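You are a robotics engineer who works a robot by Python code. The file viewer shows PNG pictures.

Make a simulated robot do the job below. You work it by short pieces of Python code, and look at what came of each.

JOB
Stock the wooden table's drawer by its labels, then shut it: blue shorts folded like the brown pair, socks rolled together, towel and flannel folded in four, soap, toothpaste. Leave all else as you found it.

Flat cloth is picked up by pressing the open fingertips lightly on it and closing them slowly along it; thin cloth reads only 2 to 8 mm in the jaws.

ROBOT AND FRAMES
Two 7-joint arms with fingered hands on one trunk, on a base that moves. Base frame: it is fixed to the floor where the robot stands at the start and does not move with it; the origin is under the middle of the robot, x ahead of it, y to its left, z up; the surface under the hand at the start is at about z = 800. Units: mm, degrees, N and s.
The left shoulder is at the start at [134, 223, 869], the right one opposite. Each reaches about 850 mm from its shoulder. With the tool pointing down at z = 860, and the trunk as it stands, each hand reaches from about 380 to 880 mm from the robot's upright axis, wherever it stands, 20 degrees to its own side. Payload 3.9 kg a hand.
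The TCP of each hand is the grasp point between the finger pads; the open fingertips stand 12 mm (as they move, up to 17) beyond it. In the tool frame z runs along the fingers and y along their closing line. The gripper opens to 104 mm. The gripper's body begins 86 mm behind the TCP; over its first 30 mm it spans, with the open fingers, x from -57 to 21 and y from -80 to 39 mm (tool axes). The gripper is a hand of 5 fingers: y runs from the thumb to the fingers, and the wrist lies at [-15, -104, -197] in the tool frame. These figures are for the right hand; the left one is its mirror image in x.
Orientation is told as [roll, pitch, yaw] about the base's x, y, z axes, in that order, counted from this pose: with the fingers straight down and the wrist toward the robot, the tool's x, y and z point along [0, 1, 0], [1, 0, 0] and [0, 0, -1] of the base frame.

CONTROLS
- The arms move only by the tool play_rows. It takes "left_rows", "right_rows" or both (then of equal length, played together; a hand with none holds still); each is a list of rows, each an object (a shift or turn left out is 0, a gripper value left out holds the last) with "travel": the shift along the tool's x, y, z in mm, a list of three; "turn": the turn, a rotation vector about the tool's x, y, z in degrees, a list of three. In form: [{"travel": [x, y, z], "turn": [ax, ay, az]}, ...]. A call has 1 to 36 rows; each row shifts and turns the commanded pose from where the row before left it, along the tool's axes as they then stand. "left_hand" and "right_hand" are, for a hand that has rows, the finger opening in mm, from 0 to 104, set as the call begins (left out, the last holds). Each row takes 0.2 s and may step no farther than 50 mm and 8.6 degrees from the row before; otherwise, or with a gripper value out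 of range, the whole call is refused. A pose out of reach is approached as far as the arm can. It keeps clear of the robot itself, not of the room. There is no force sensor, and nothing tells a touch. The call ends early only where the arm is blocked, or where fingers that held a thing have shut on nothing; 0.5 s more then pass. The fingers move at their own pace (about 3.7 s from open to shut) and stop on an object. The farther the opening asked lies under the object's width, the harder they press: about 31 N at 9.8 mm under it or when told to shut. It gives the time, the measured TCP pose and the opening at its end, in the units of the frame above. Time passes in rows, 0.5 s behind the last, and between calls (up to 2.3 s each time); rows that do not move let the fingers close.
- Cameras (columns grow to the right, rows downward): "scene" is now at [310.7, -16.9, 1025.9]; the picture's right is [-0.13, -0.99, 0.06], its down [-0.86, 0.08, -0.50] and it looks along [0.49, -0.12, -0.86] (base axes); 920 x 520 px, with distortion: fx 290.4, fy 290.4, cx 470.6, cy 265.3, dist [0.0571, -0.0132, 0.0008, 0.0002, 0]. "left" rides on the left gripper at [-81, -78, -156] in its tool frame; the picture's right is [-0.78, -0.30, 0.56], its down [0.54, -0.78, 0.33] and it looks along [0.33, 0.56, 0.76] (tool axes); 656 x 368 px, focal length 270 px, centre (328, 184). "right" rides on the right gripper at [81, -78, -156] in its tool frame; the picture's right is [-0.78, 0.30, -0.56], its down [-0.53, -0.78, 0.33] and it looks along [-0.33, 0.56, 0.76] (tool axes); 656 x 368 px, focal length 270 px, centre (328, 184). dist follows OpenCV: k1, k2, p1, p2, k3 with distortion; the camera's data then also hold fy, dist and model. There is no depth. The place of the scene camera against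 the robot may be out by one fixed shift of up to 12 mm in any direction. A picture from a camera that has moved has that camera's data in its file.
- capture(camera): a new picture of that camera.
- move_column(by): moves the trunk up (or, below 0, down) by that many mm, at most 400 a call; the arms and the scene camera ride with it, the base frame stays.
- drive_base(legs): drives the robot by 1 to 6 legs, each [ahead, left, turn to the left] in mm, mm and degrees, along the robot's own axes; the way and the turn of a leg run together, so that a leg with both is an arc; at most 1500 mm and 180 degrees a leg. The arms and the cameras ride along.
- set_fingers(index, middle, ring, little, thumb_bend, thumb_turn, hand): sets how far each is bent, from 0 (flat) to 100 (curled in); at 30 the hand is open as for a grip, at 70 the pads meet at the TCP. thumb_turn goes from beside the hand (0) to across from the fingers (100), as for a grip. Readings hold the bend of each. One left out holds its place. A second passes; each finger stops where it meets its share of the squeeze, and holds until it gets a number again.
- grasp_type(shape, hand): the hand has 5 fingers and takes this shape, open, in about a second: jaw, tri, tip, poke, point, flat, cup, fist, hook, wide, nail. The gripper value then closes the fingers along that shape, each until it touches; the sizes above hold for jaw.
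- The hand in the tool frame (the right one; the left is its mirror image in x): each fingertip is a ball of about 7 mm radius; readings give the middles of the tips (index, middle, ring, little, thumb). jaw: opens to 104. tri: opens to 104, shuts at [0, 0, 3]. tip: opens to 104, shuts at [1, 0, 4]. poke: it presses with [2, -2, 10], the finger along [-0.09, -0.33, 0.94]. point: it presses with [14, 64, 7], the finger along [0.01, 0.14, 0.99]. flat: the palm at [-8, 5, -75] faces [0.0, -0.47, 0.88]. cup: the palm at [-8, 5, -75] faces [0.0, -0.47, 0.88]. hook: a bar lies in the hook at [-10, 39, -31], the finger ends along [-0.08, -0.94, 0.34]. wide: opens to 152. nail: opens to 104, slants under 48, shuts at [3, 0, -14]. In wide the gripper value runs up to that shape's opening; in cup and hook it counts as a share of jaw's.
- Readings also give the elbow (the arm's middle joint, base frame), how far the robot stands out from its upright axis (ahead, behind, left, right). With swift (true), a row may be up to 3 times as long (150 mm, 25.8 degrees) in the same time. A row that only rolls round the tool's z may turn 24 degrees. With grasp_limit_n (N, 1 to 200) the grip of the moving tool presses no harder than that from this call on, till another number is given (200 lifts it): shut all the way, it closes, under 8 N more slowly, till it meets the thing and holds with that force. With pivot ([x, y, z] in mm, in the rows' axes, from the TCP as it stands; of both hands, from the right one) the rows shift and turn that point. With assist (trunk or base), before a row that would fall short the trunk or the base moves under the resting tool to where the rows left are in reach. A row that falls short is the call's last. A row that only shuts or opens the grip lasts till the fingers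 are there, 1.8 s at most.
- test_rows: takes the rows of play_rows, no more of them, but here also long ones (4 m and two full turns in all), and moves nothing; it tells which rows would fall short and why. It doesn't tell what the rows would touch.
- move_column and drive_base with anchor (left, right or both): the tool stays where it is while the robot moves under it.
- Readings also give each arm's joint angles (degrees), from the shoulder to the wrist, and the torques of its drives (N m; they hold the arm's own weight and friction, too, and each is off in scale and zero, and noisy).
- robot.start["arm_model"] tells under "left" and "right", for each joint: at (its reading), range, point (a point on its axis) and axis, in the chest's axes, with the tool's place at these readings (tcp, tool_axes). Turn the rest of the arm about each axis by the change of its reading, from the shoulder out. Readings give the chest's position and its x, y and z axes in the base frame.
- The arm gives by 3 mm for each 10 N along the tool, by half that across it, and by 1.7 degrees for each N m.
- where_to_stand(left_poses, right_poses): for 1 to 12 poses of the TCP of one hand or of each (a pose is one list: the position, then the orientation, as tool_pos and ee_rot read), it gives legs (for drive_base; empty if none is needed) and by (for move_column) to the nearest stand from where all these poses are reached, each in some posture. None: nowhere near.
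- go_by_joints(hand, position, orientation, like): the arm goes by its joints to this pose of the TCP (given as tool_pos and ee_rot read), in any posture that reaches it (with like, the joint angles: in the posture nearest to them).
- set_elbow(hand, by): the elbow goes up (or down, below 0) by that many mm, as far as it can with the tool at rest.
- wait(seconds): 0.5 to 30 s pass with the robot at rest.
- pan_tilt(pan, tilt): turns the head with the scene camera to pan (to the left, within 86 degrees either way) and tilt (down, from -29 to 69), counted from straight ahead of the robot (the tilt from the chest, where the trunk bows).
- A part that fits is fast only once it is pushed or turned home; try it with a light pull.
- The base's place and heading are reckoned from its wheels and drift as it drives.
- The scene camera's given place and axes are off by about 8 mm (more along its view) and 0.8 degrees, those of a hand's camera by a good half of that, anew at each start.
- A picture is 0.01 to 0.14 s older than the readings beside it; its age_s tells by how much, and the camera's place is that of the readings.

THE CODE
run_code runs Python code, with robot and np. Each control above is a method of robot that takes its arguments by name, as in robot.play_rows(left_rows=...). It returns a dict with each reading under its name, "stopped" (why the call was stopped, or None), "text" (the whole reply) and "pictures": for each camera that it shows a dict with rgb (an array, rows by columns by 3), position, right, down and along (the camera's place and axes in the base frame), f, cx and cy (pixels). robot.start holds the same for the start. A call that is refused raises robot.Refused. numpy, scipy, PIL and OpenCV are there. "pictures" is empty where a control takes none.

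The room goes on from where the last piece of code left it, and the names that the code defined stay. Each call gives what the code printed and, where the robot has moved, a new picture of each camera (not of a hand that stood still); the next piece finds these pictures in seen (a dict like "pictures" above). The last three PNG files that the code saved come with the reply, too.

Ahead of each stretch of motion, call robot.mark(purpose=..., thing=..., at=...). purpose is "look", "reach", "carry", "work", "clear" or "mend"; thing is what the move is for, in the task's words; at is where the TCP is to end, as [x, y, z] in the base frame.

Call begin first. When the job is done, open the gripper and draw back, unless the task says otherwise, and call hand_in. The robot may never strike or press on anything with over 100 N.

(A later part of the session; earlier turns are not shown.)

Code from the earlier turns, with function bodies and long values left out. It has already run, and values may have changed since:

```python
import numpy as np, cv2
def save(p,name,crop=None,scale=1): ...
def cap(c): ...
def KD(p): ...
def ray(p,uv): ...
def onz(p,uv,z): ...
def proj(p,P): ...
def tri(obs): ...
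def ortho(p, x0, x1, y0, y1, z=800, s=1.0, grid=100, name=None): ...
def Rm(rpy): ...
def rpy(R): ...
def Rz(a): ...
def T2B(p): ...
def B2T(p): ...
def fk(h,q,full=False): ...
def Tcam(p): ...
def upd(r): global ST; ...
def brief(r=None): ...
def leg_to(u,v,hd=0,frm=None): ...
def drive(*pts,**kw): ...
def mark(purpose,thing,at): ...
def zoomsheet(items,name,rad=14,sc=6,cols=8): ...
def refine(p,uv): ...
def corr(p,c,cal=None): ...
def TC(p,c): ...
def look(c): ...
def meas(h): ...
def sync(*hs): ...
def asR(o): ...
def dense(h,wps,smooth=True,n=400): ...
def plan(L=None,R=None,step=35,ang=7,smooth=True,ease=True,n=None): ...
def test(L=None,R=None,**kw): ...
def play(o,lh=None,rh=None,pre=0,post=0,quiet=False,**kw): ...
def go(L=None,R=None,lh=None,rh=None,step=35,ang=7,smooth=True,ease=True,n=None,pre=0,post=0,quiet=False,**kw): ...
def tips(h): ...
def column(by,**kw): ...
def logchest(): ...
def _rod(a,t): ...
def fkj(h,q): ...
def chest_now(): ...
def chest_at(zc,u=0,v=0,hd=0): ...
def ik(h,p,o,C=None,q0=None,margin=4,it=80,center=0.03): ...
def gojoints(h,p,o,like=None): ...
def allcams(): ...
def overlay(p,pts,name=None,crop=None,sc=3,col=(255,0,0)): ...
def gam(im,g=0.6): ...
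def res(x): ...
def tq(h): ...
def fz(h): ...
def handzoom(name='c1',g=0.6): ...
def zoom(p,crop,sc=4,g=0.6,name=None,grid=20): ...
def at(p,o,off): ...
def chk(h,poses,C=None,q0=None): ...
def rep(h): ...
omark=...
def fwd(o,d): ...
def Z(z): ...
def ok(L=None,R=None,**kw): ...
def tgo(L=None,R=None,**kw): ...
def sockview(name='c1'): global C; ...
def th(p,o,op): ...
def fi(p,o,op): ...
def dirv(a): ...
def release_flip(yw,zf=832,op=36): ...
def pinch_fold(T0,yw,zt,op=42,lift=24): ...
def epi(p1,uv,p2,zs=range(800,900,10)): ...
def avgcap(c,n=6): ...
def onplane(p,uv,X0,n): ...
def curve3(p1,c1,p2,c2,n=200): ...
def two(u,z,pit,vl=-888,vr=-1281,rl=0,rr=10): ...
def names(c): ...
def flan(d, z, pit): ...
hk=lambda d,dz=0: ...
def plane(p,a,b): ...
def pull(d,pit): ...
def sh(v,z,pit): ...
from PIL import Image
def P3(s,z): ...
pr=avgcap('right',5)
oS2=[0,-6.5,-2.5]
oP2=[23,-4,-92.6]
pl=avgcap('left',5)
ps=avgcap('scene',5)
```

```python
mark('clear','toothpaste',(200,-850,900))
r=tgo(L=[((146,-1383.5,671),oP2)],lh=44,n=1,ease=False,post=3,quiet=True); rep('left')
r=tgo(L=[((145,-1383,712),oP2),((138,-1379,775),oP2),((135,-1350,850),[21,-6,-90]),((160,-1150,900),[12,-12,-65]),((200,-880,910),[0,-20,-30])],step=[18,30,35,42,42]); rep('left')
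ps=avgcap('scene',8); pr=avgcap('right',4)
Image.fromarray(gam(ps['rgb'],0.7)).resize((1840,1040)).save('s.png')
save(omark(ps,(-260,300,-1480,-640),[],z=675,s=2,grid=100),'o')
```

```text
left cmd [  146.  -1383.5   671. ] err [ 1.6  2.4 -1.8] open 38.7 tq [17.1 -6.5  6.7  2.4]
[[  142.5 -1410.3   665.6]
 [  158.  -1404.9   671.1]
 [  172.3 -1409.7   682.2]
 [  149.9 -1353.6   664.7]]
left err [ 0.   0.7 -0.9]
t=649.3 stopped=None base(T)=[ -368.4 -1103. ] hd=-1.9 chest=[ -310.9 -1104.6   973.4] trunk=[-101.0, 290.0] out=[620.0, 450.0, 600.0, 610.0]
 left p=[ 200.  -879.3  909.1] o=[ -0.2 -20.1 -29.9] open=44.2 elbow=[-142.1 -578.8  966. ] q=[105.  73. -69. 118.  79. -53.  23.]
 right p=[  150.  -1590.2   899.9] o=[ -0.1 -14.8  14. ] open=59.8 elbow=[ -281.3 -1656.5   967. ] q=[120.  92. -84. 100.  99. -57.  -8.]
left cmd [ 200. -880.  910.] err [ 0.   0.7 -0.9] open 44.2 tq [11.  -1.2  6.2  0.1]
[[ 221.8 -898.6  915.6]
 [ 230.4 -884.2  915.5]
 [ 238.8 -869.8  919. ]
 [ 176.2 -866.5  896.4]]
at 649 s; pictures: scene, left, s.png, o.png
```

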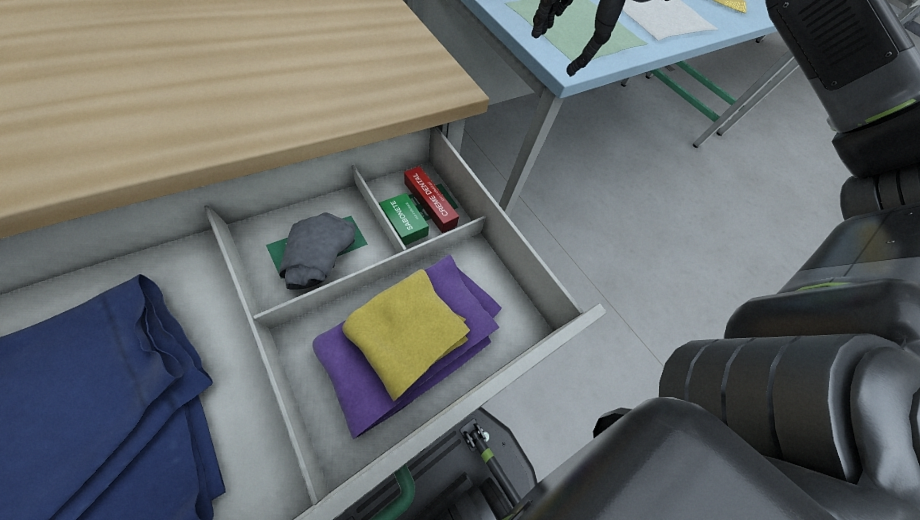

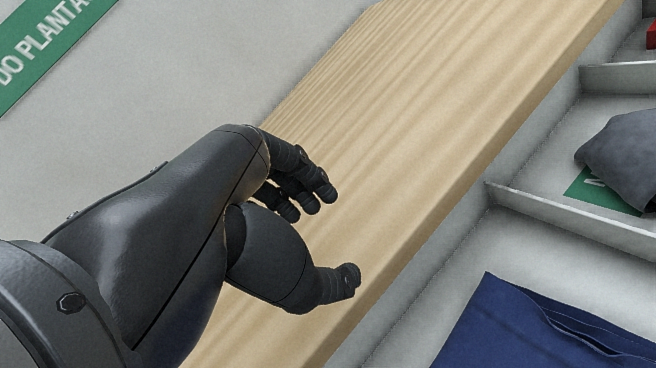

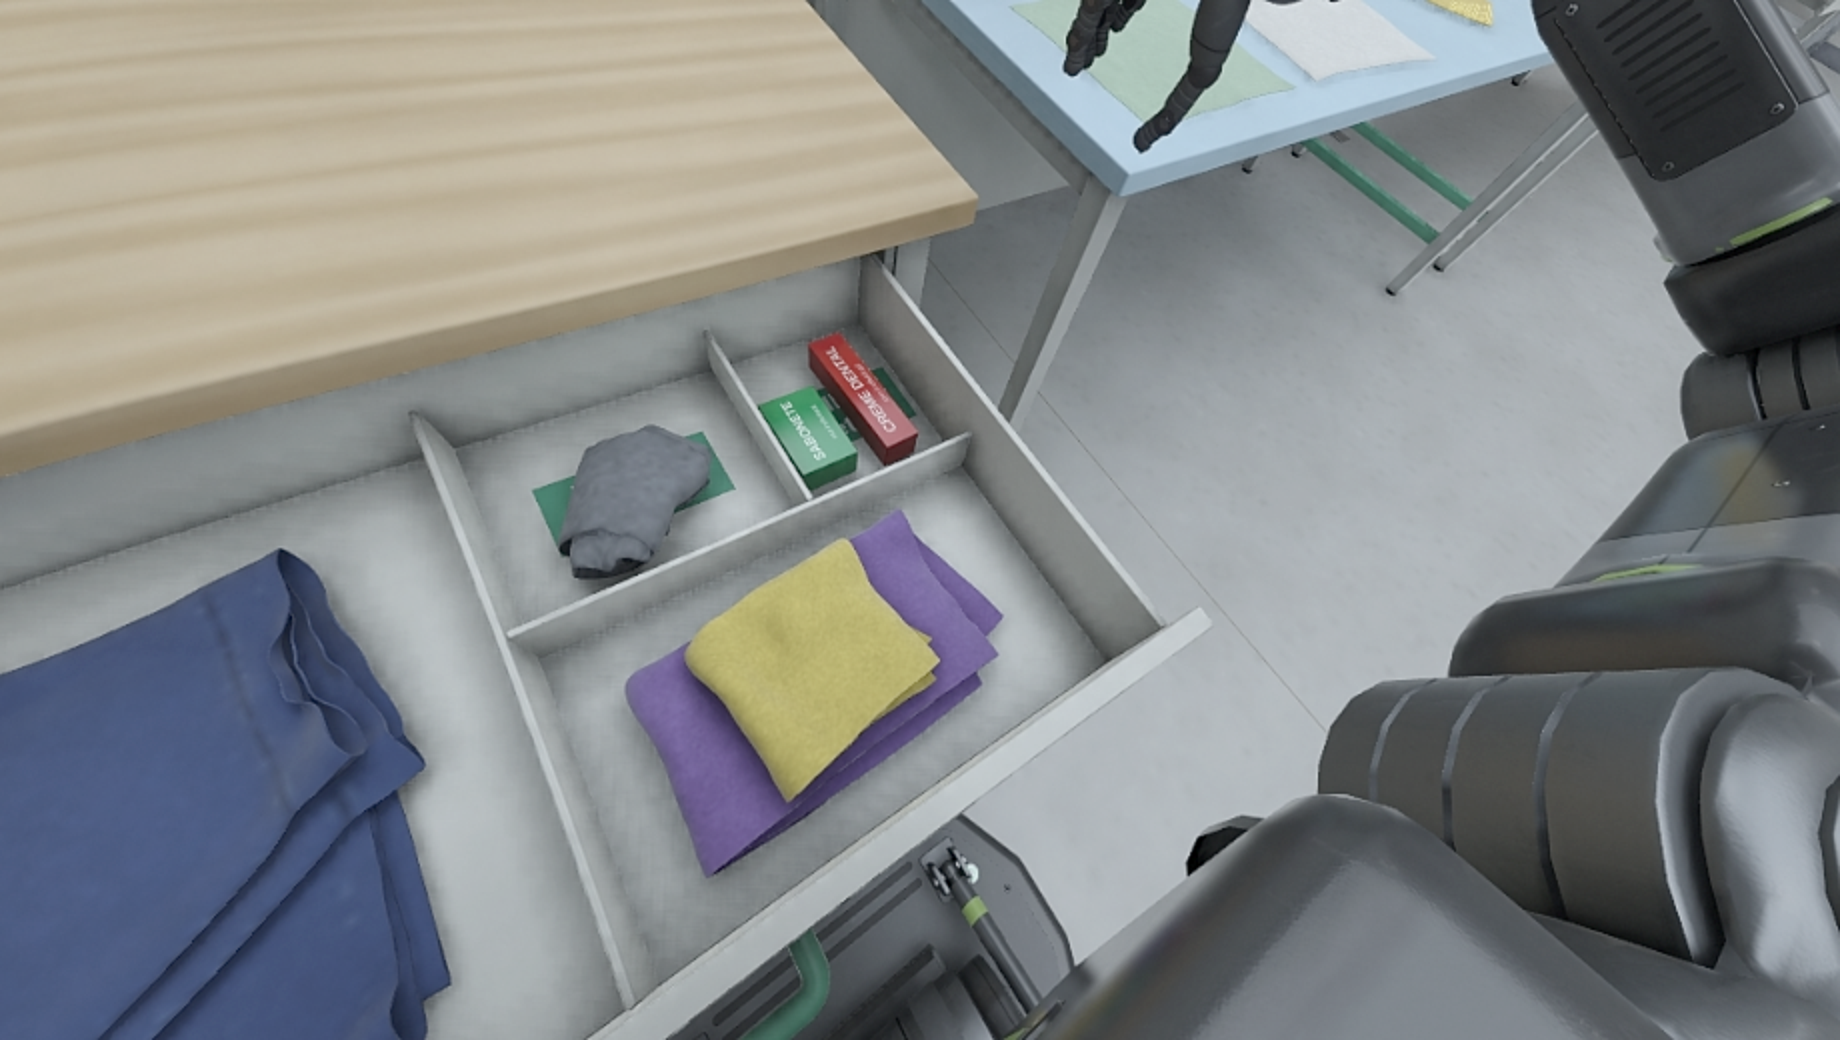

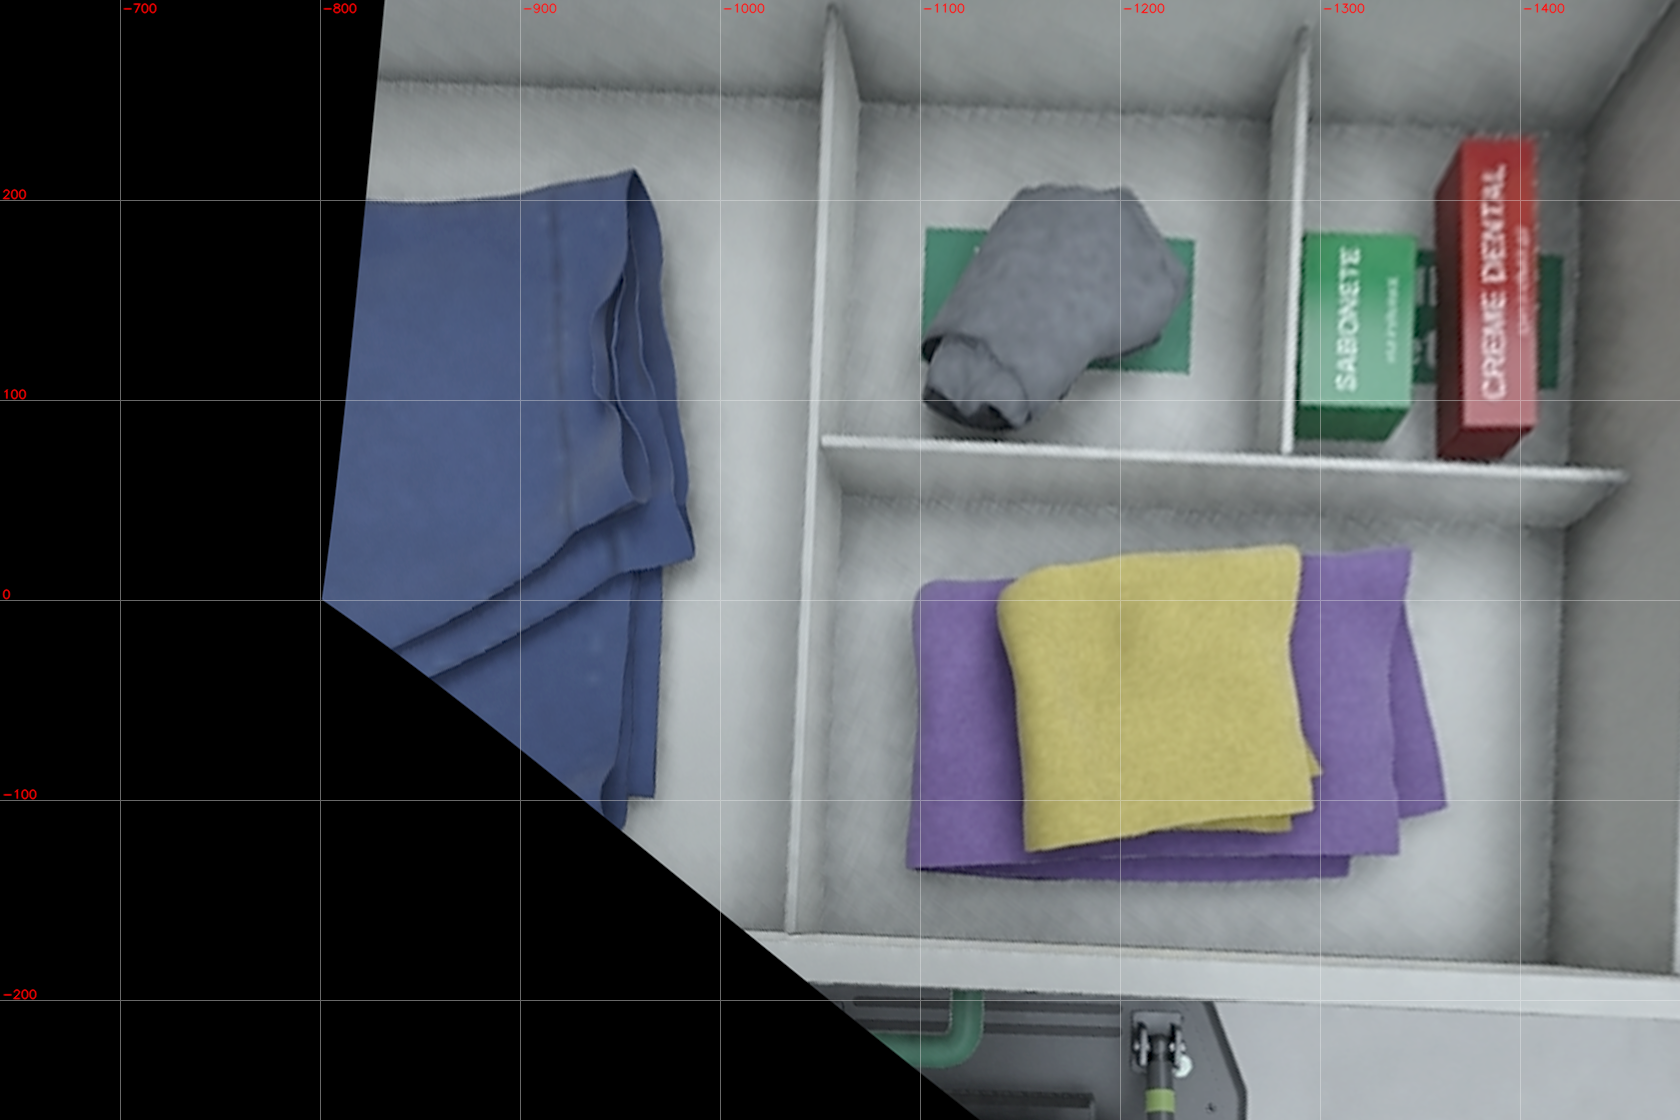

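```python
mark('reach','drawer',(-260,-1100,732))
drive((-612,-1050,-2)); sync('left','right')
upd(robot.pan_tilt(pan=0,tilt=30)); sync('left','right'); brief()
ps=avgcap('scene',8)
Image.fromarray(gam(ps['rgb'],0.7)).resize((1840,1040)).save('s.png')
save(omark(ps,(-300,300,-1500,-600),[],z=773,s=2,grid=50),'o')
```

```text
t=653.0 stopped=None base(T)=[ -614.8 -1050.2] hd=-1.6 chest=[ -557.3 -1052.9   973.4] trunk=[-101.0, 291.0] out=[620.0, 450.0, 600.0, 610.0]
 left p=[ -47.1 -826.2  909.1] o=[ -0.1 -20.1 -29.8] open=44.2 elbow=[-389.8 -526.7  966. ] q=[105.  72. -69. 118.  79. -53.  23.]
 right p=[  -95.3 -1537.2   899.9] o=[ -0.1 -14.8  14.2] open=59.8 elbow=[ -525.9 -1604.1   967. ] q=[120.  92. -84. 100.  99. -57.  -8.]
at 653 s; pictures: scene, right, left, s.png, o.png
```

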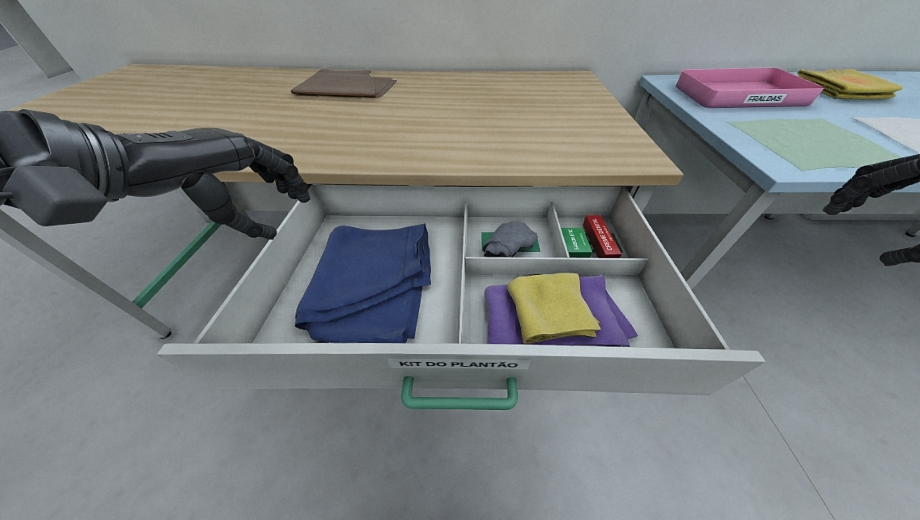

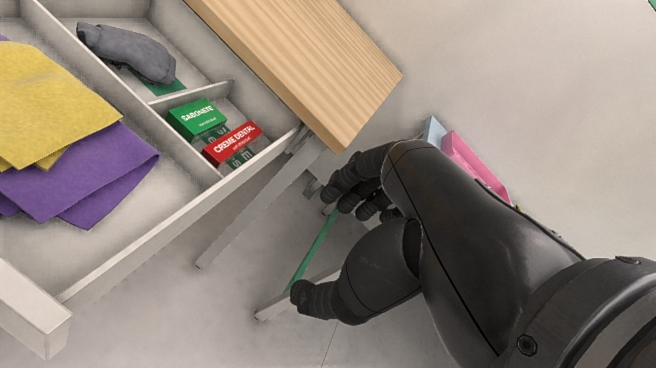

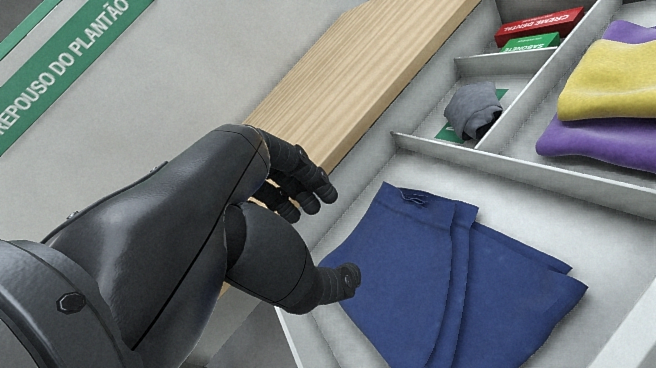

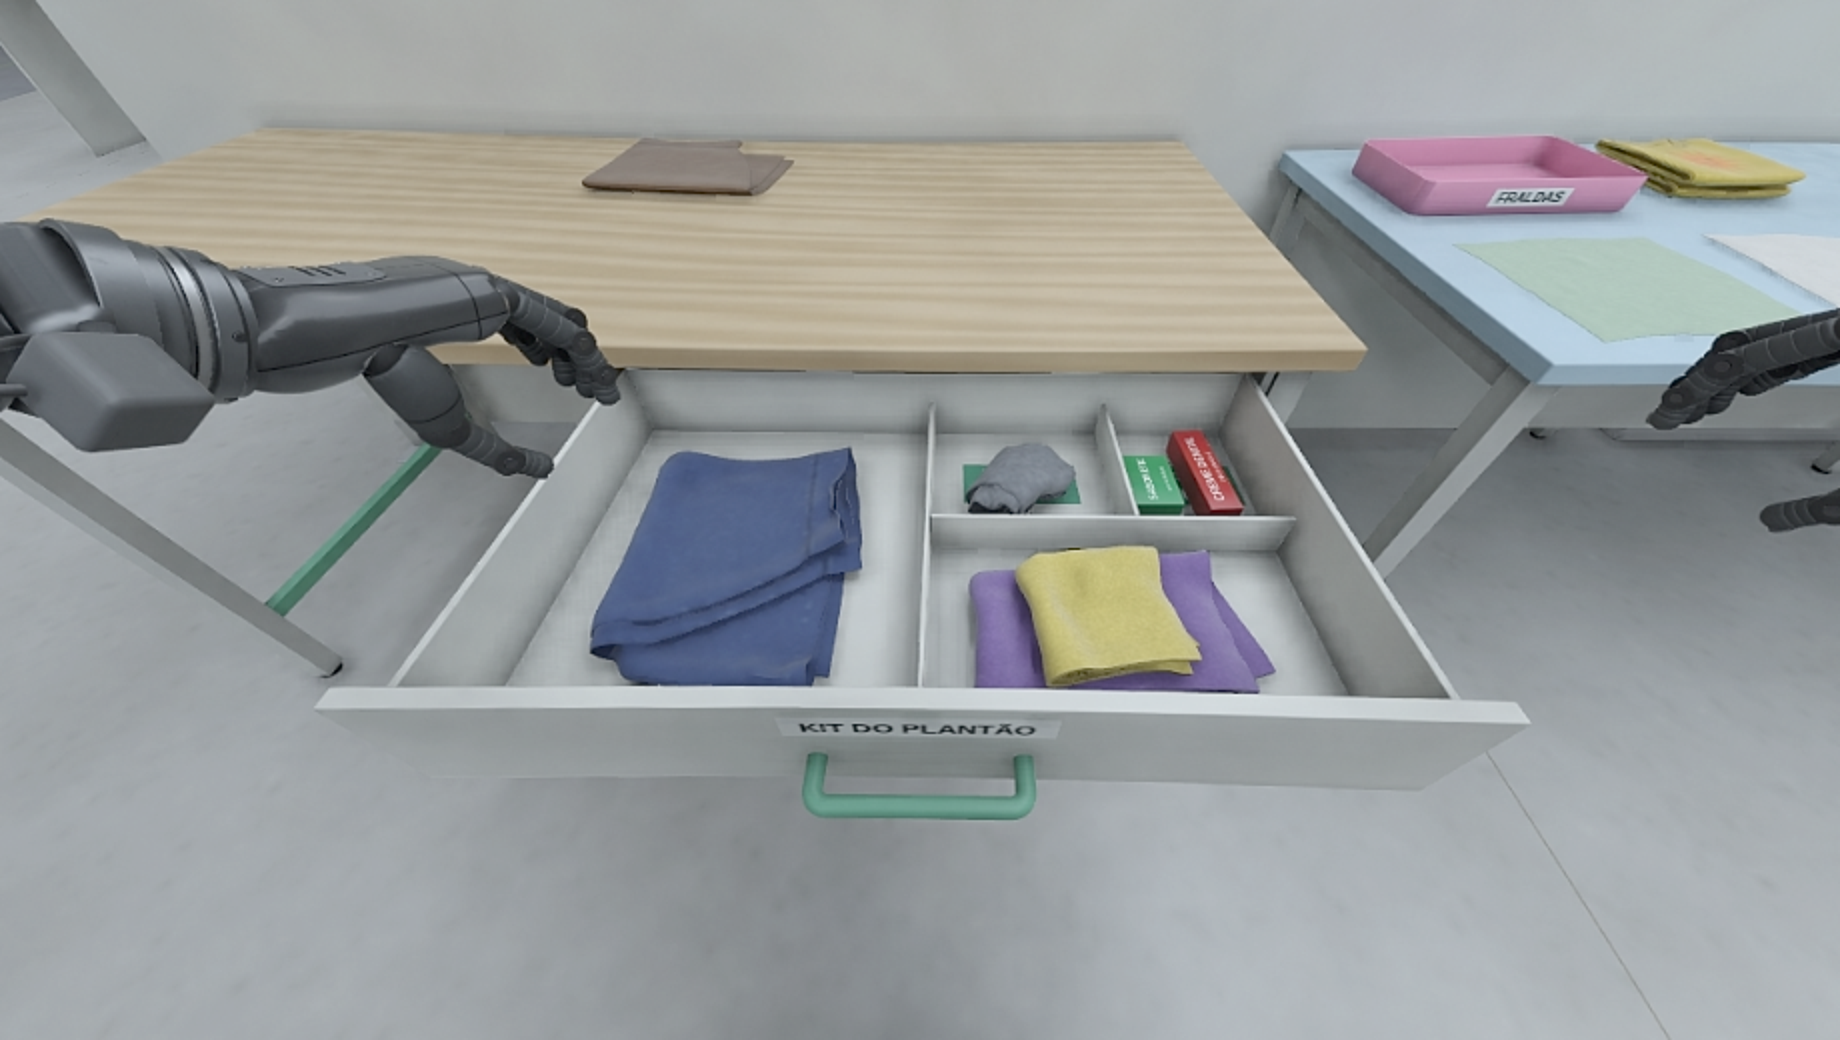

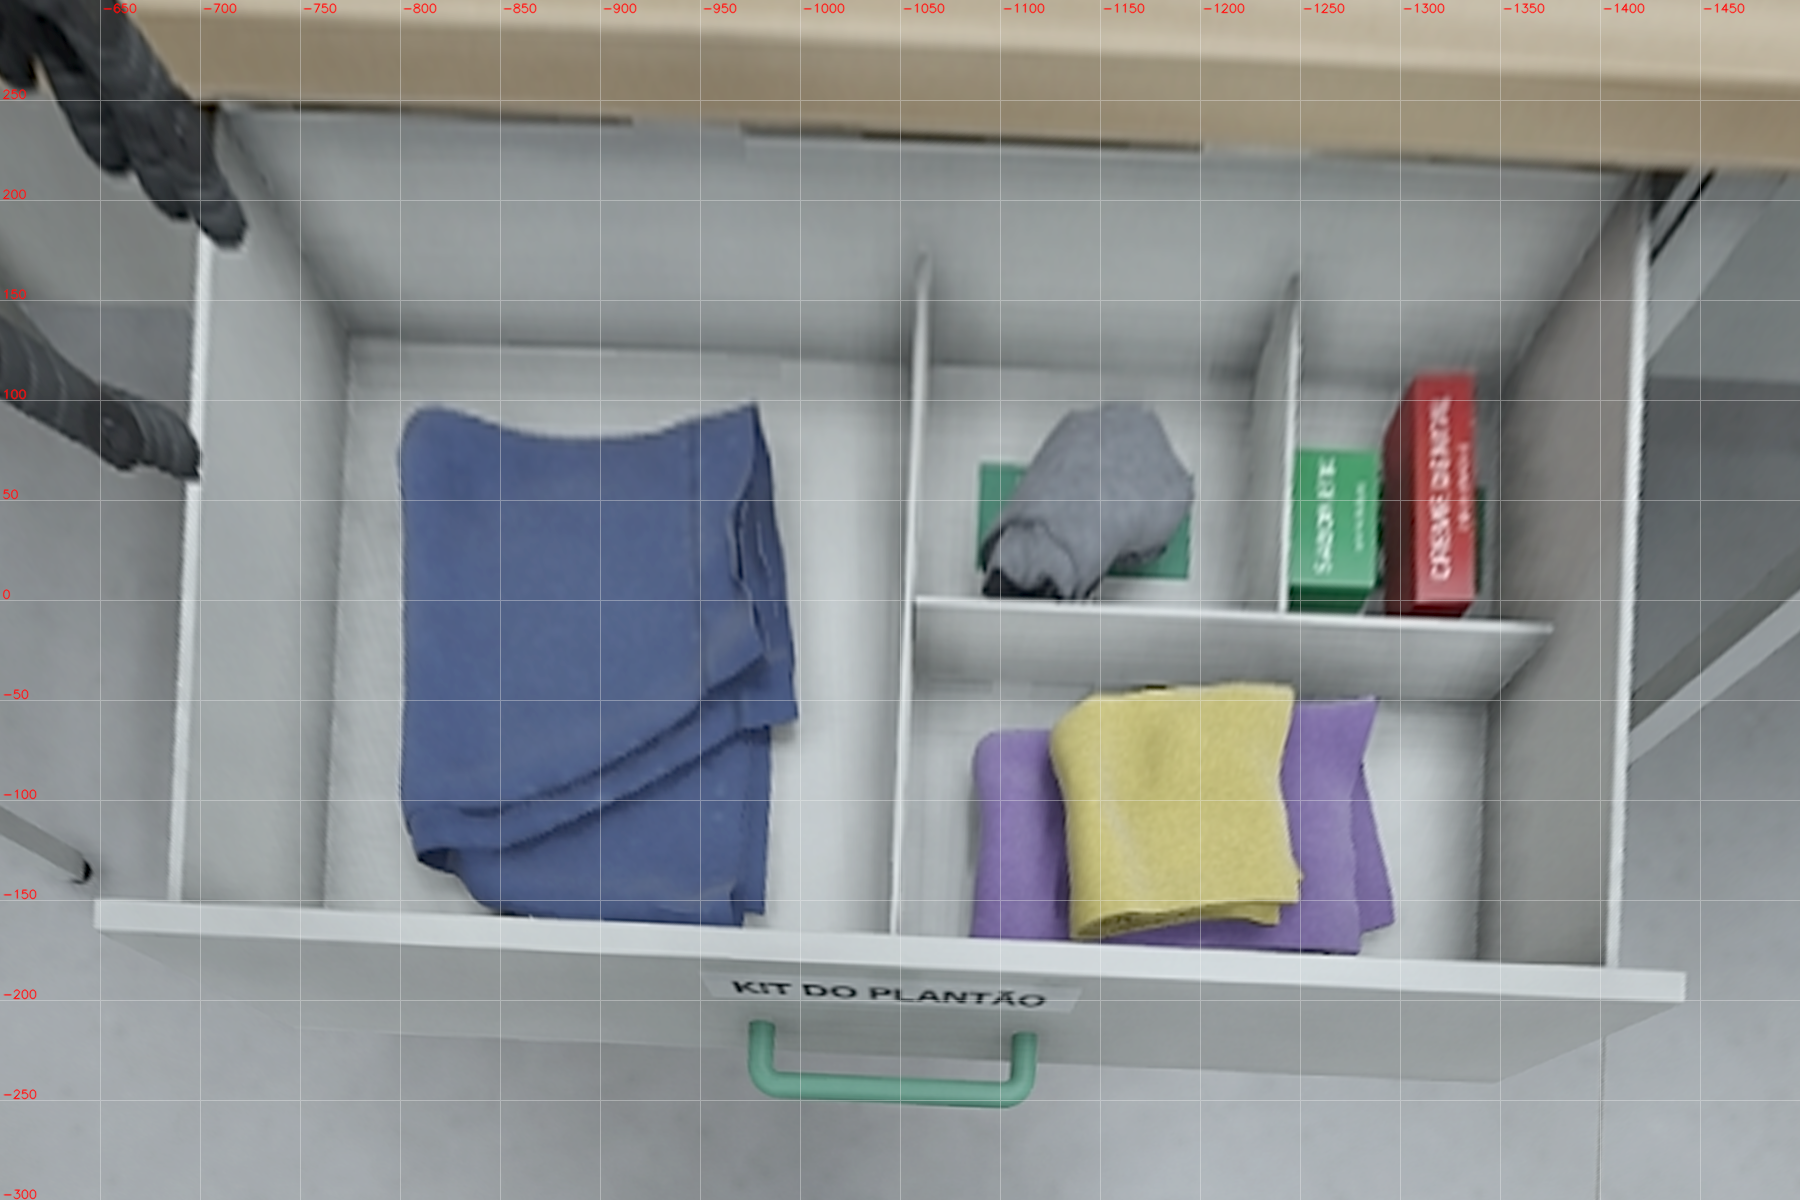

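```python
oD=[0,-60,9]
pathD=[((-165,-1540,820),[0,-35,14]),((-240,-1480,755),[0,-52,14]),((-245,-1300,733),[0,-60,14]),((-228,-1105,732),oD)]
chk('right',pathD+[((-200,-1095,732),oD),((0,-1104,732),oD),((228,-1114,732),oD)])
print(ok(R=pathD+[((-200,-1095,732),oD)]))
```

```text
r [ -165 -1540   820] [0, -35, 14] err 0.5 [ 124.  116. -107.  115.  120.  -24.  -40.] elb [ -656. -1575.   920.] wr [ -354. -1602.   922.]
   r [ -240 -1480   755] [0, -52, 14] err 1.8 [ 138.  143. -132.  125.  149.  -24.  -92.] elb [ -743. -1479.   820.] wr [ -448. -1548.   797.]
   r [ -245 -1300   733] [0, -60, 14] err 68.6 [ 136.  143. -143.  140.  142.  -19.  -92.] elb [ -749. -1476.   826.] wr [ -448. -1454.   800.]
   r [ -228 -1105   732] [0, -60, 9] err 224.2 [ 148.  143. -143.  140.  126.  -39.  -69.] elb [ -715. -1477.   783.] wr [ -415. -1455.   821.]
   r [ -200 -1095   732] [0, -60, 9] err 240.4 [ 147.  143. -143.  140.  126.  -34.  -67.] elb [ -717. -1477.   785.] wr [ -417. -1455.   820.]
   r [    0 -1104   732] [0, -60, 9] err 0.0 [ 65.  32. -82. 109. 132.  65. -83.] elb [ -318. -1438.   770.] wr [ -218. -1154.   740.]
   r [  228 -1114   732] [0, -60, 9] err 0.0 [ 72.   7. -57.  48. 107.  25. -61.] elb [ -254. -1305.   783.] wr [   10. -1164.   740.]
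NOT OK 19 ['right hand would fall short: row 10, 11, 12, 13, 14, 15, 16, 17, 18, 19 (row 10: joint 2, 3, 5 at its end (1 is at the shoulder); short by 29.0 mm and 2.0 degrees; another posture of the arm reaches the last pose; with assist the robot looks for a place from which the rows are in reach)']
False
at 653 s; pictures: scene
```

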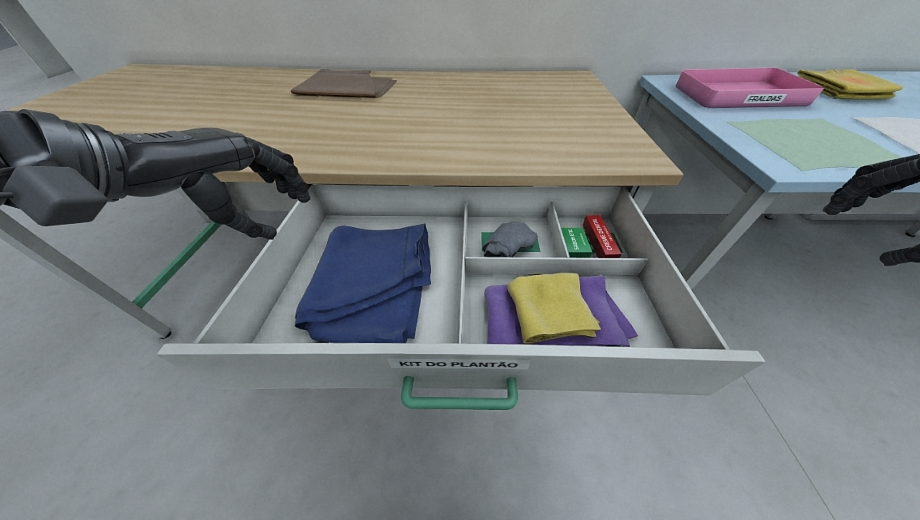

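```python
pathD=[((-105,-1400,868),[0,-42,25]),((-140,-1210,852),[0,-66,36]),((-226,-1115,805),[0,-70,36]),((-226,-1098,734),[0,-62,26])]
push=[((-200,-1098,732),[0,-61,22]),((-100,-1103,732),[0,-60,12]),((0,-1107,732),oD),((228,-1117,732),oD)]
chk('right',pathD+push)
print(ok(R=pathD))
```

```text
r [ -105 -1400   868] [0, -42, 25] err 0.3 [102. 100. -89. 124. 104.  -7. -16.] elb [ -574. -1600.   966.] wr [ -289. -1502.   945.]
   r [ -140 -1210   852] [0, -66, 36] err 0.0 [ 73.  80. -86. 138. 106.  36. -42.] elb [ -472. -1596.   921.] wr [ -311. -1353.   837.]
   r [ -226 -1115   805] [0, -70, 36] err 15.1 [ 43.  60. -81. 140.  90.  49. -62.] elb [ -454. -1550.   799.] wr [ -386. -1259.   752.]
   r [ -226 -1098   734] [0, -62, 26] err 0.0 [ 28.  47. -74. 139. 104.  53. -88.] elb [ -486. -1505.   731.] wr [ -420. -1209.   734.]
   r [ -200 -1098   732] [0, -61, 22] err 0.0 [ 26.  43. -69. 137. 109.  52. -94.] elb [ -488. -1485.   713.] wr [ -401. -1195.   736.]
   r [ -100 -1103   732] [0, -60, 12] err 0.3 [  35.   32.  -62.  125.  121.   56. -100.] elb [ -435. -1438.   693.] wr [ -315. -1164.   740.]
   r [    0 -1107   732] [0, -60, 9] err 0.4 [ 45.  26. -58. 109. 127.  50. -97.] elb [ -381. -1409.   701.] wr [ -218. -1157.   740.]
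   r [  228 -1117   732] [0, -60, 9] err 0.0 [ 68.   4. -44.  48.  98.  20. -64.] elb [ -265. -1291.   766.] wr [   10. -1167.   740.]
NOT OK 17 ['right hand would fall short: row 12, 13 (row 12: joint 4 at its end (1 is at the shoulder); short by 7.0 mm and 0.0 degrees; another posture of the arm reaches the last pose; with assist the robot looks for a place from which the rows are in reach)']
False
at 653 s; pictures: scene
```

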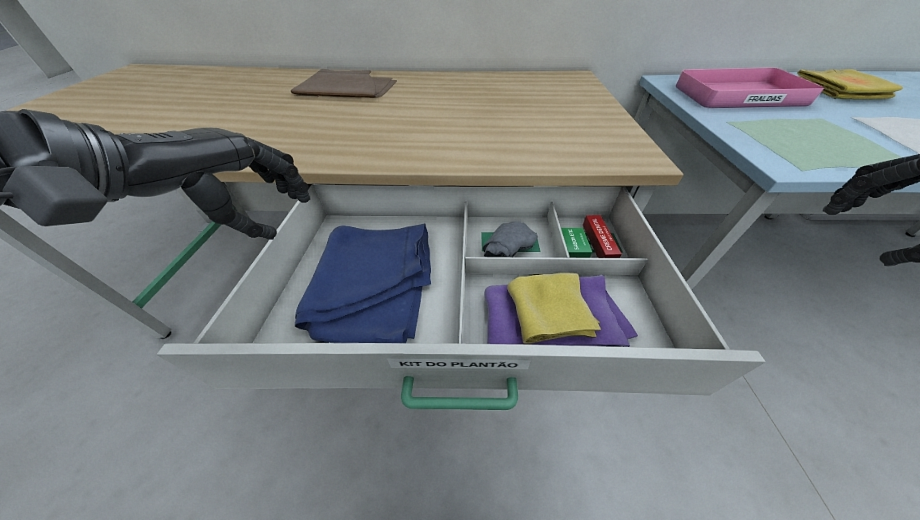

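```python
for pc in [((-216,-1112,803),[0,-76,43]),((-214,-1105,800),[0,-78,46])]:
    pathD=[((-105,-1400,868),[0,-42,25]),((-135,-1215,850),[0,-69,39]),pc,((-226,-1098,734),[0,-63,28])]
    if ok(R=pathD): print('ok',pc); break
print(ok(R=pathD+push[:2],step=45))
```

```text
ok ((-216, -1112, 803), [0, -76, 43])
True
at 653 s; pictures: scene
```

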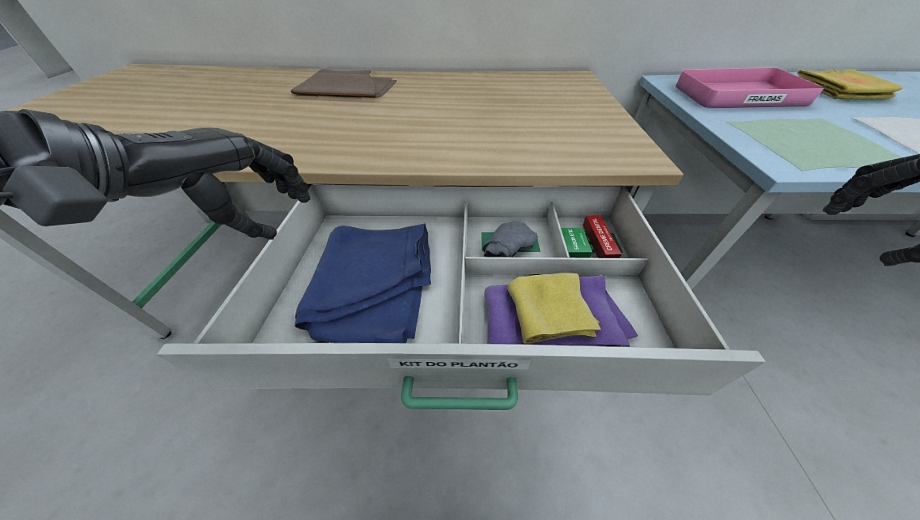

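```python
o=plan(None,pathD)['right']
pts=[((0,-15,3),8),((0,-30,-22),13),((0,-45,-55),20),((-15,-45,-100),38),((81,-78,-156),30),((-15,-104,-197),50),((-42,10,-12),8),((-27,8,0),8),((-45,28,-40),11)]
def dbox(q,lo,hi): return np.linalg.norm(np.maximum(0,np.maximum(np.array(lo)-q,q-np.array(hi))))
worst=[]
for P,Q in zip(o[1],o[2]):
    dd=[]
    for off,rad in pts:
        q=P+Q@np.array(off,float); uo=-184+0.045*(q[1]+1090)
        dd.append(min(dbox(q,(uo,-1445,600),(uo+16,-645,773)),dbox(q,(uo-45,-1128,676),(uo,-962,691)))-rad)
    worst.append(round(min(dd)))
print(worst)
if min(worst)>=5:
    mark('reach','drawer',(-226,-1098,734))
    r=tgo(R=pathD,rh=0,grasp_limit_n=200); rep('right')
```

```text
[165, 153, 131, 111, 97, 85, 75, 66, 57, 49, 39, 30, 27, 26, 27, 25, 13, 16, 17]
right err [ 0.4 -0.8  0.8]
t=657.9 stopped=None base(T)=[ -614.8 -1050.2] hd=-1.6 chest=[ -557.4 -1051.7   973.8] trunk=[-101.0, 291.0] out=[620.0, 450.0, 600.0, 530.0]
 left p=[ -47.3 -825.3  909.3] o=[ -0.2 -20.1 -29.7] open=44.2 elbow=[-389.8 -526.7  966. ] q=[105.  72. -69. 118.  79. -53.  23.]
 right p=[ -225.6 -1098.8   734.8] o=[ -0.2 -63.   28.3] open=0.0 elbow=[ -379.2 -1513.2   790. ] q=[  60.   48. -110.  138.  105.   73.  -79.]
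right cmd [ -226. -1098.   734.] err [ 0.4 -0.8  0.8] open 0.0 tq [9.8 4.2 3.8 5. ]
[[ -224.1 -1090.7   736.7]
 [ -215.9 -1106.    734.6]
 [ -210.5 -1122.4   738.7]
 [ -225.8 -1098.5   728.6]]
at 658 s; pictures: scene, right
```

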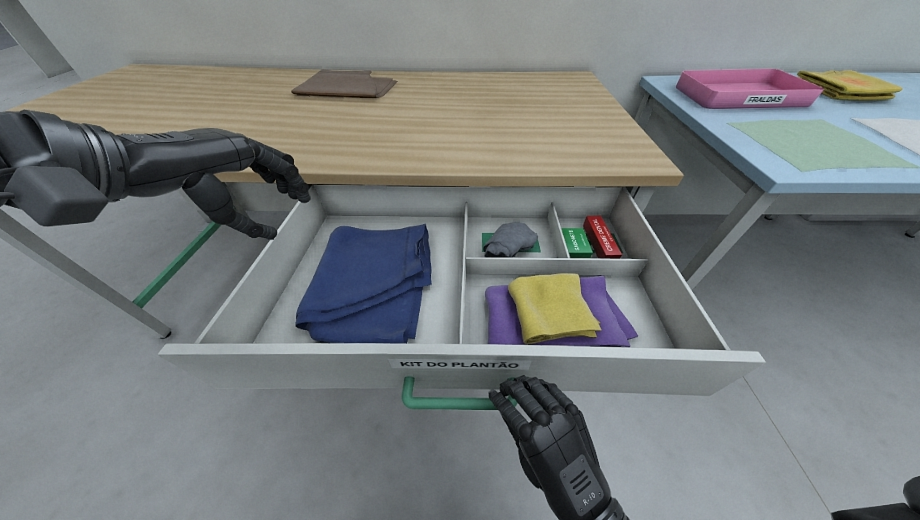

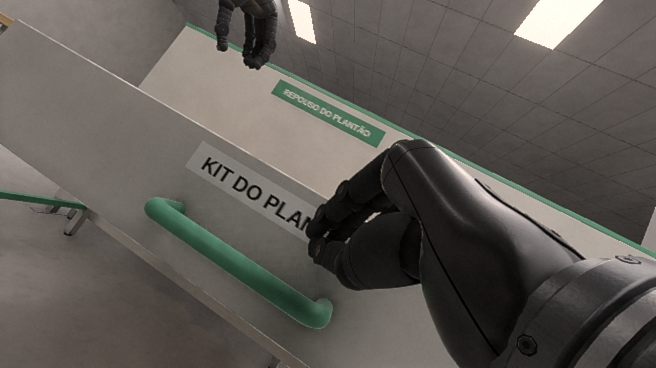

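```python
mark('work','drawer',(220,-1117,730))
oD=[0,-60,7]
r=tgo(R=[((-206,-1098,732),[0,-62,23]),((-180,-1099,731),[0,-61,18]),((-110,-1102,730),[0,-60,10]),((0,-1107,730),oD),((140,-1113,730),oD),((180,-1115,730),oD)],step=[10,12,19,24,24,14],post=1); rep('right')
ps=avgcap('scene',8); pr=avgcap('right',5)
zoom(ps,(220,140,720,280),3,0.6,'s'); save(gam(pr['rgb'],0.6),'r',scale=2)
```

```text
right err [-3.8  2.4  2.4]
t=663.1 stopped=None base(T)=[ -614.8 -1050.2] hd=-1.6 chest=[ -558.  -1050.9   973.8] trunk=[-101.0, 291.0] out=[810.0, 450.0, 600.0, 380.0]
 left p=[ -47.8 -825.1  909.6] o=[ -0.2 -20.1 -29.7] open=44.2 elbow=[-388.9 -526.9  966. ] q=[105.  72. -69. 118.  79. -54.  23.]
 right p=[  176.2 -1112.6   732.4] o=[  0.3 -60.3   6.7] open=0.0 elbow=[ -246.9 -1367.4   818. ] q=[ 80.  18. -85.  68. 134.  47. -64.]
right cmd [  180. -1115.   730.] err [-3.8  2.4  2.4] open 0.0 tq [25.3  2.7  7.7 -0.7]
[[  178.5 -1105.7   732.6]
 [  179.4 -1123.7   731.8]
 [  179.  -1139.5   734. ]
 [  173.7 -1113.5   724.1]]
at 663 s; pictures: scene, right, s.png, r.png
```

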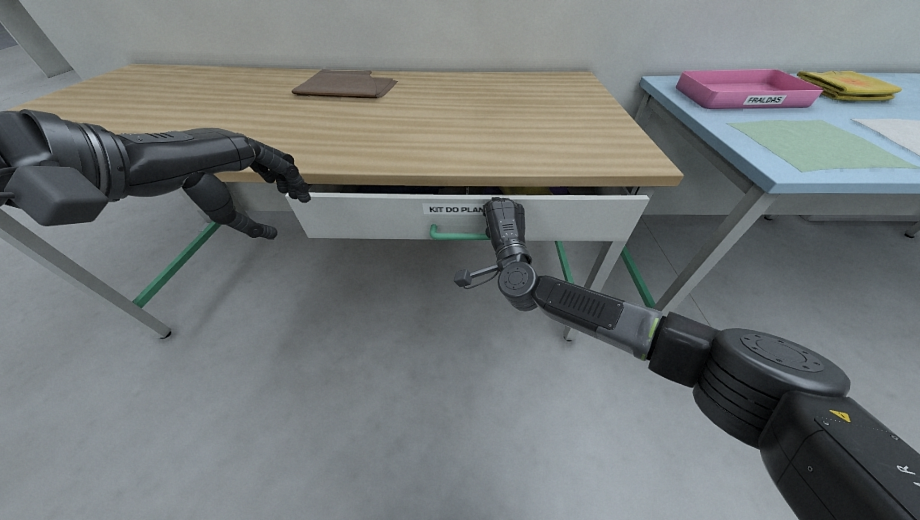

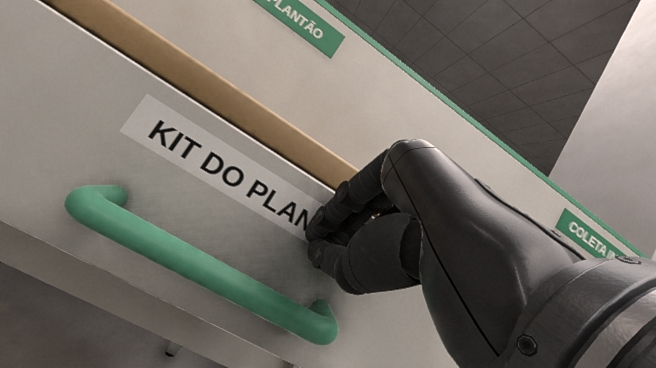

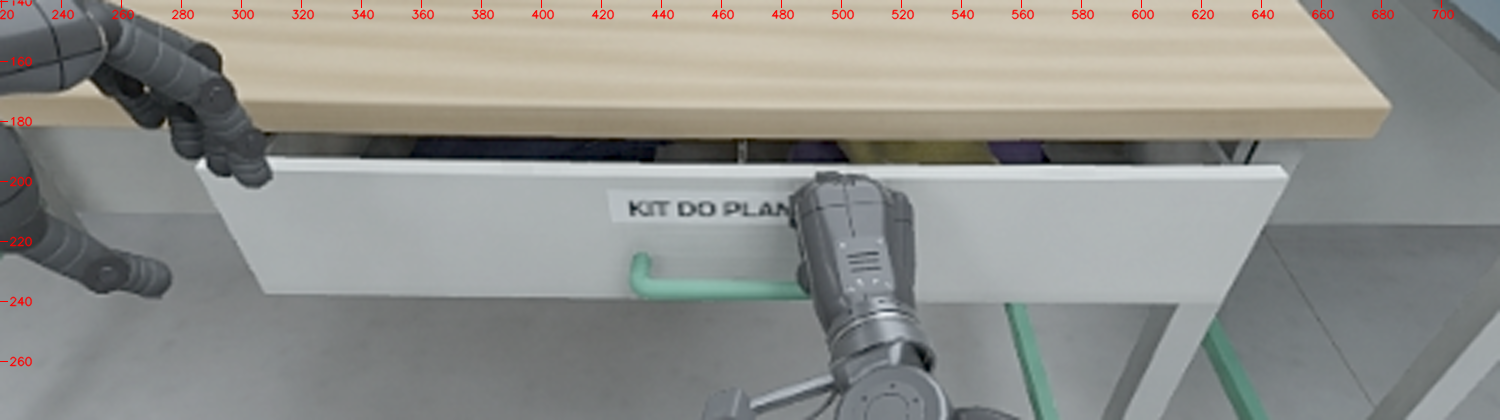

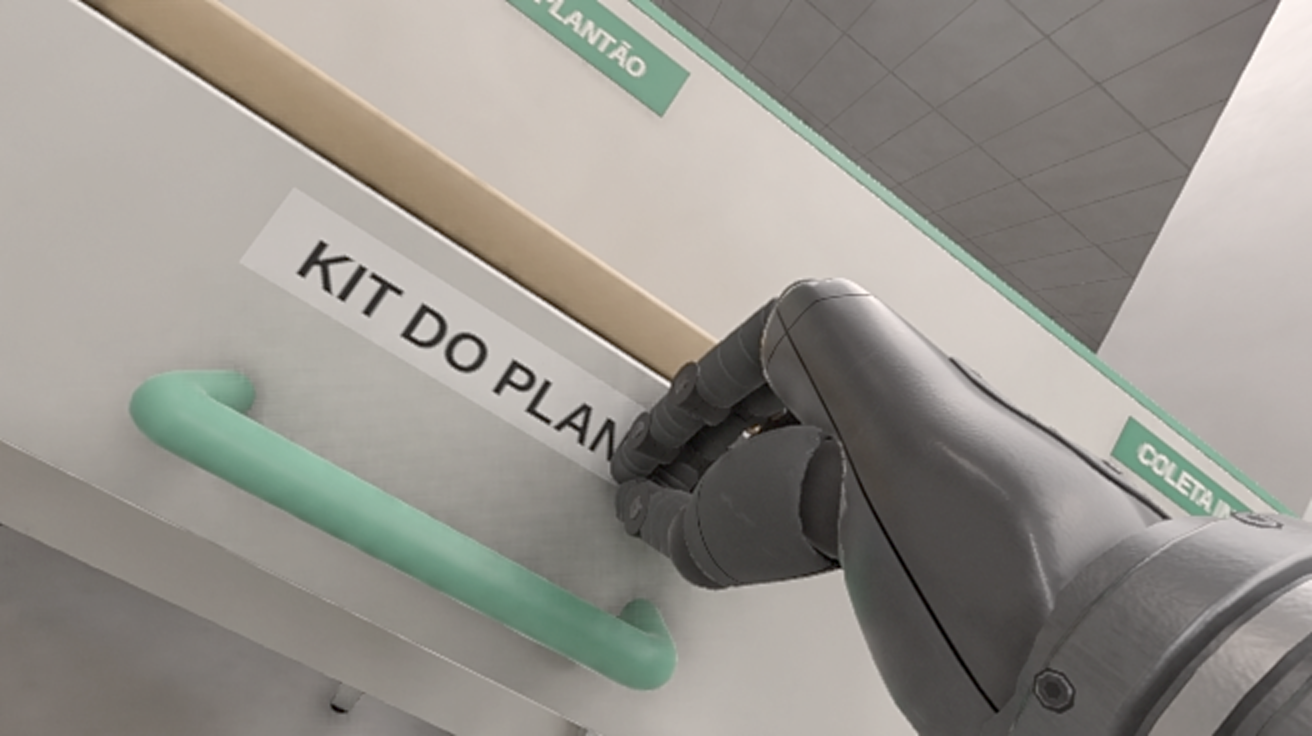

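```python
print(onz(ps,(560,199),773), onz(ps,(560,185.5),776), onz(ps,(560,175),801))
def pushto(u,n):
    r=tgo(R=[((u,-1115-0.045*(u-180),730),oD)],n=n,ease=False,quiet=True)
    p=meas('right')[0]; tp=tips('right')[:3,0].max()
    print('cmd',u,'tcp',p.round(1),'tip front',round(tp+7,1),'err',round(u-p[0],1),tq('right') if callable(tq) else '',r['stopped'])
    return r,u-p[0],tp
r,e,tp=pushto(218,5)
u=218
while e<7 and not r['stopped'] and u<244:
    u+=4.5; r,e,tp2=pushto(u,1)
    if tp2-tp<1.5: break
    tp=tp2
ps=avgcap('scene',8); pr=avgcap('right',5)
zoom(ps,(220,140,720,280),3,0.6,'s'); save(gam(pr['rgb'],0.6),'r',scale=2)
```

```text
[  173.4 -1267.8   773. ] [  222.  -1278.6   776. ] [  224.8 -1273.4   801. ]
cmd 218 tcp [  214.6 -1114.4   732.3] tip front 224.8 err 3.4 [26.5  4.   7.  -1.1 -0.2  0.8 -0.1] None
cmd 222.5 tcp [  217.5 -1114.4   732.8] tip front 227.3 err 5.0 [27.2  3.7  7.4 -1.6 -0.   0.8 -0.1] None
cmd 227.0 tcp [  219.2 -1114.5   734. ] tip front 227.4 err 7.8 [27.9  4.5  7.5 -1.7  0.1  0.6 -0.1] None
at 666 s; pictures: scene, right, s.png, r.png
```

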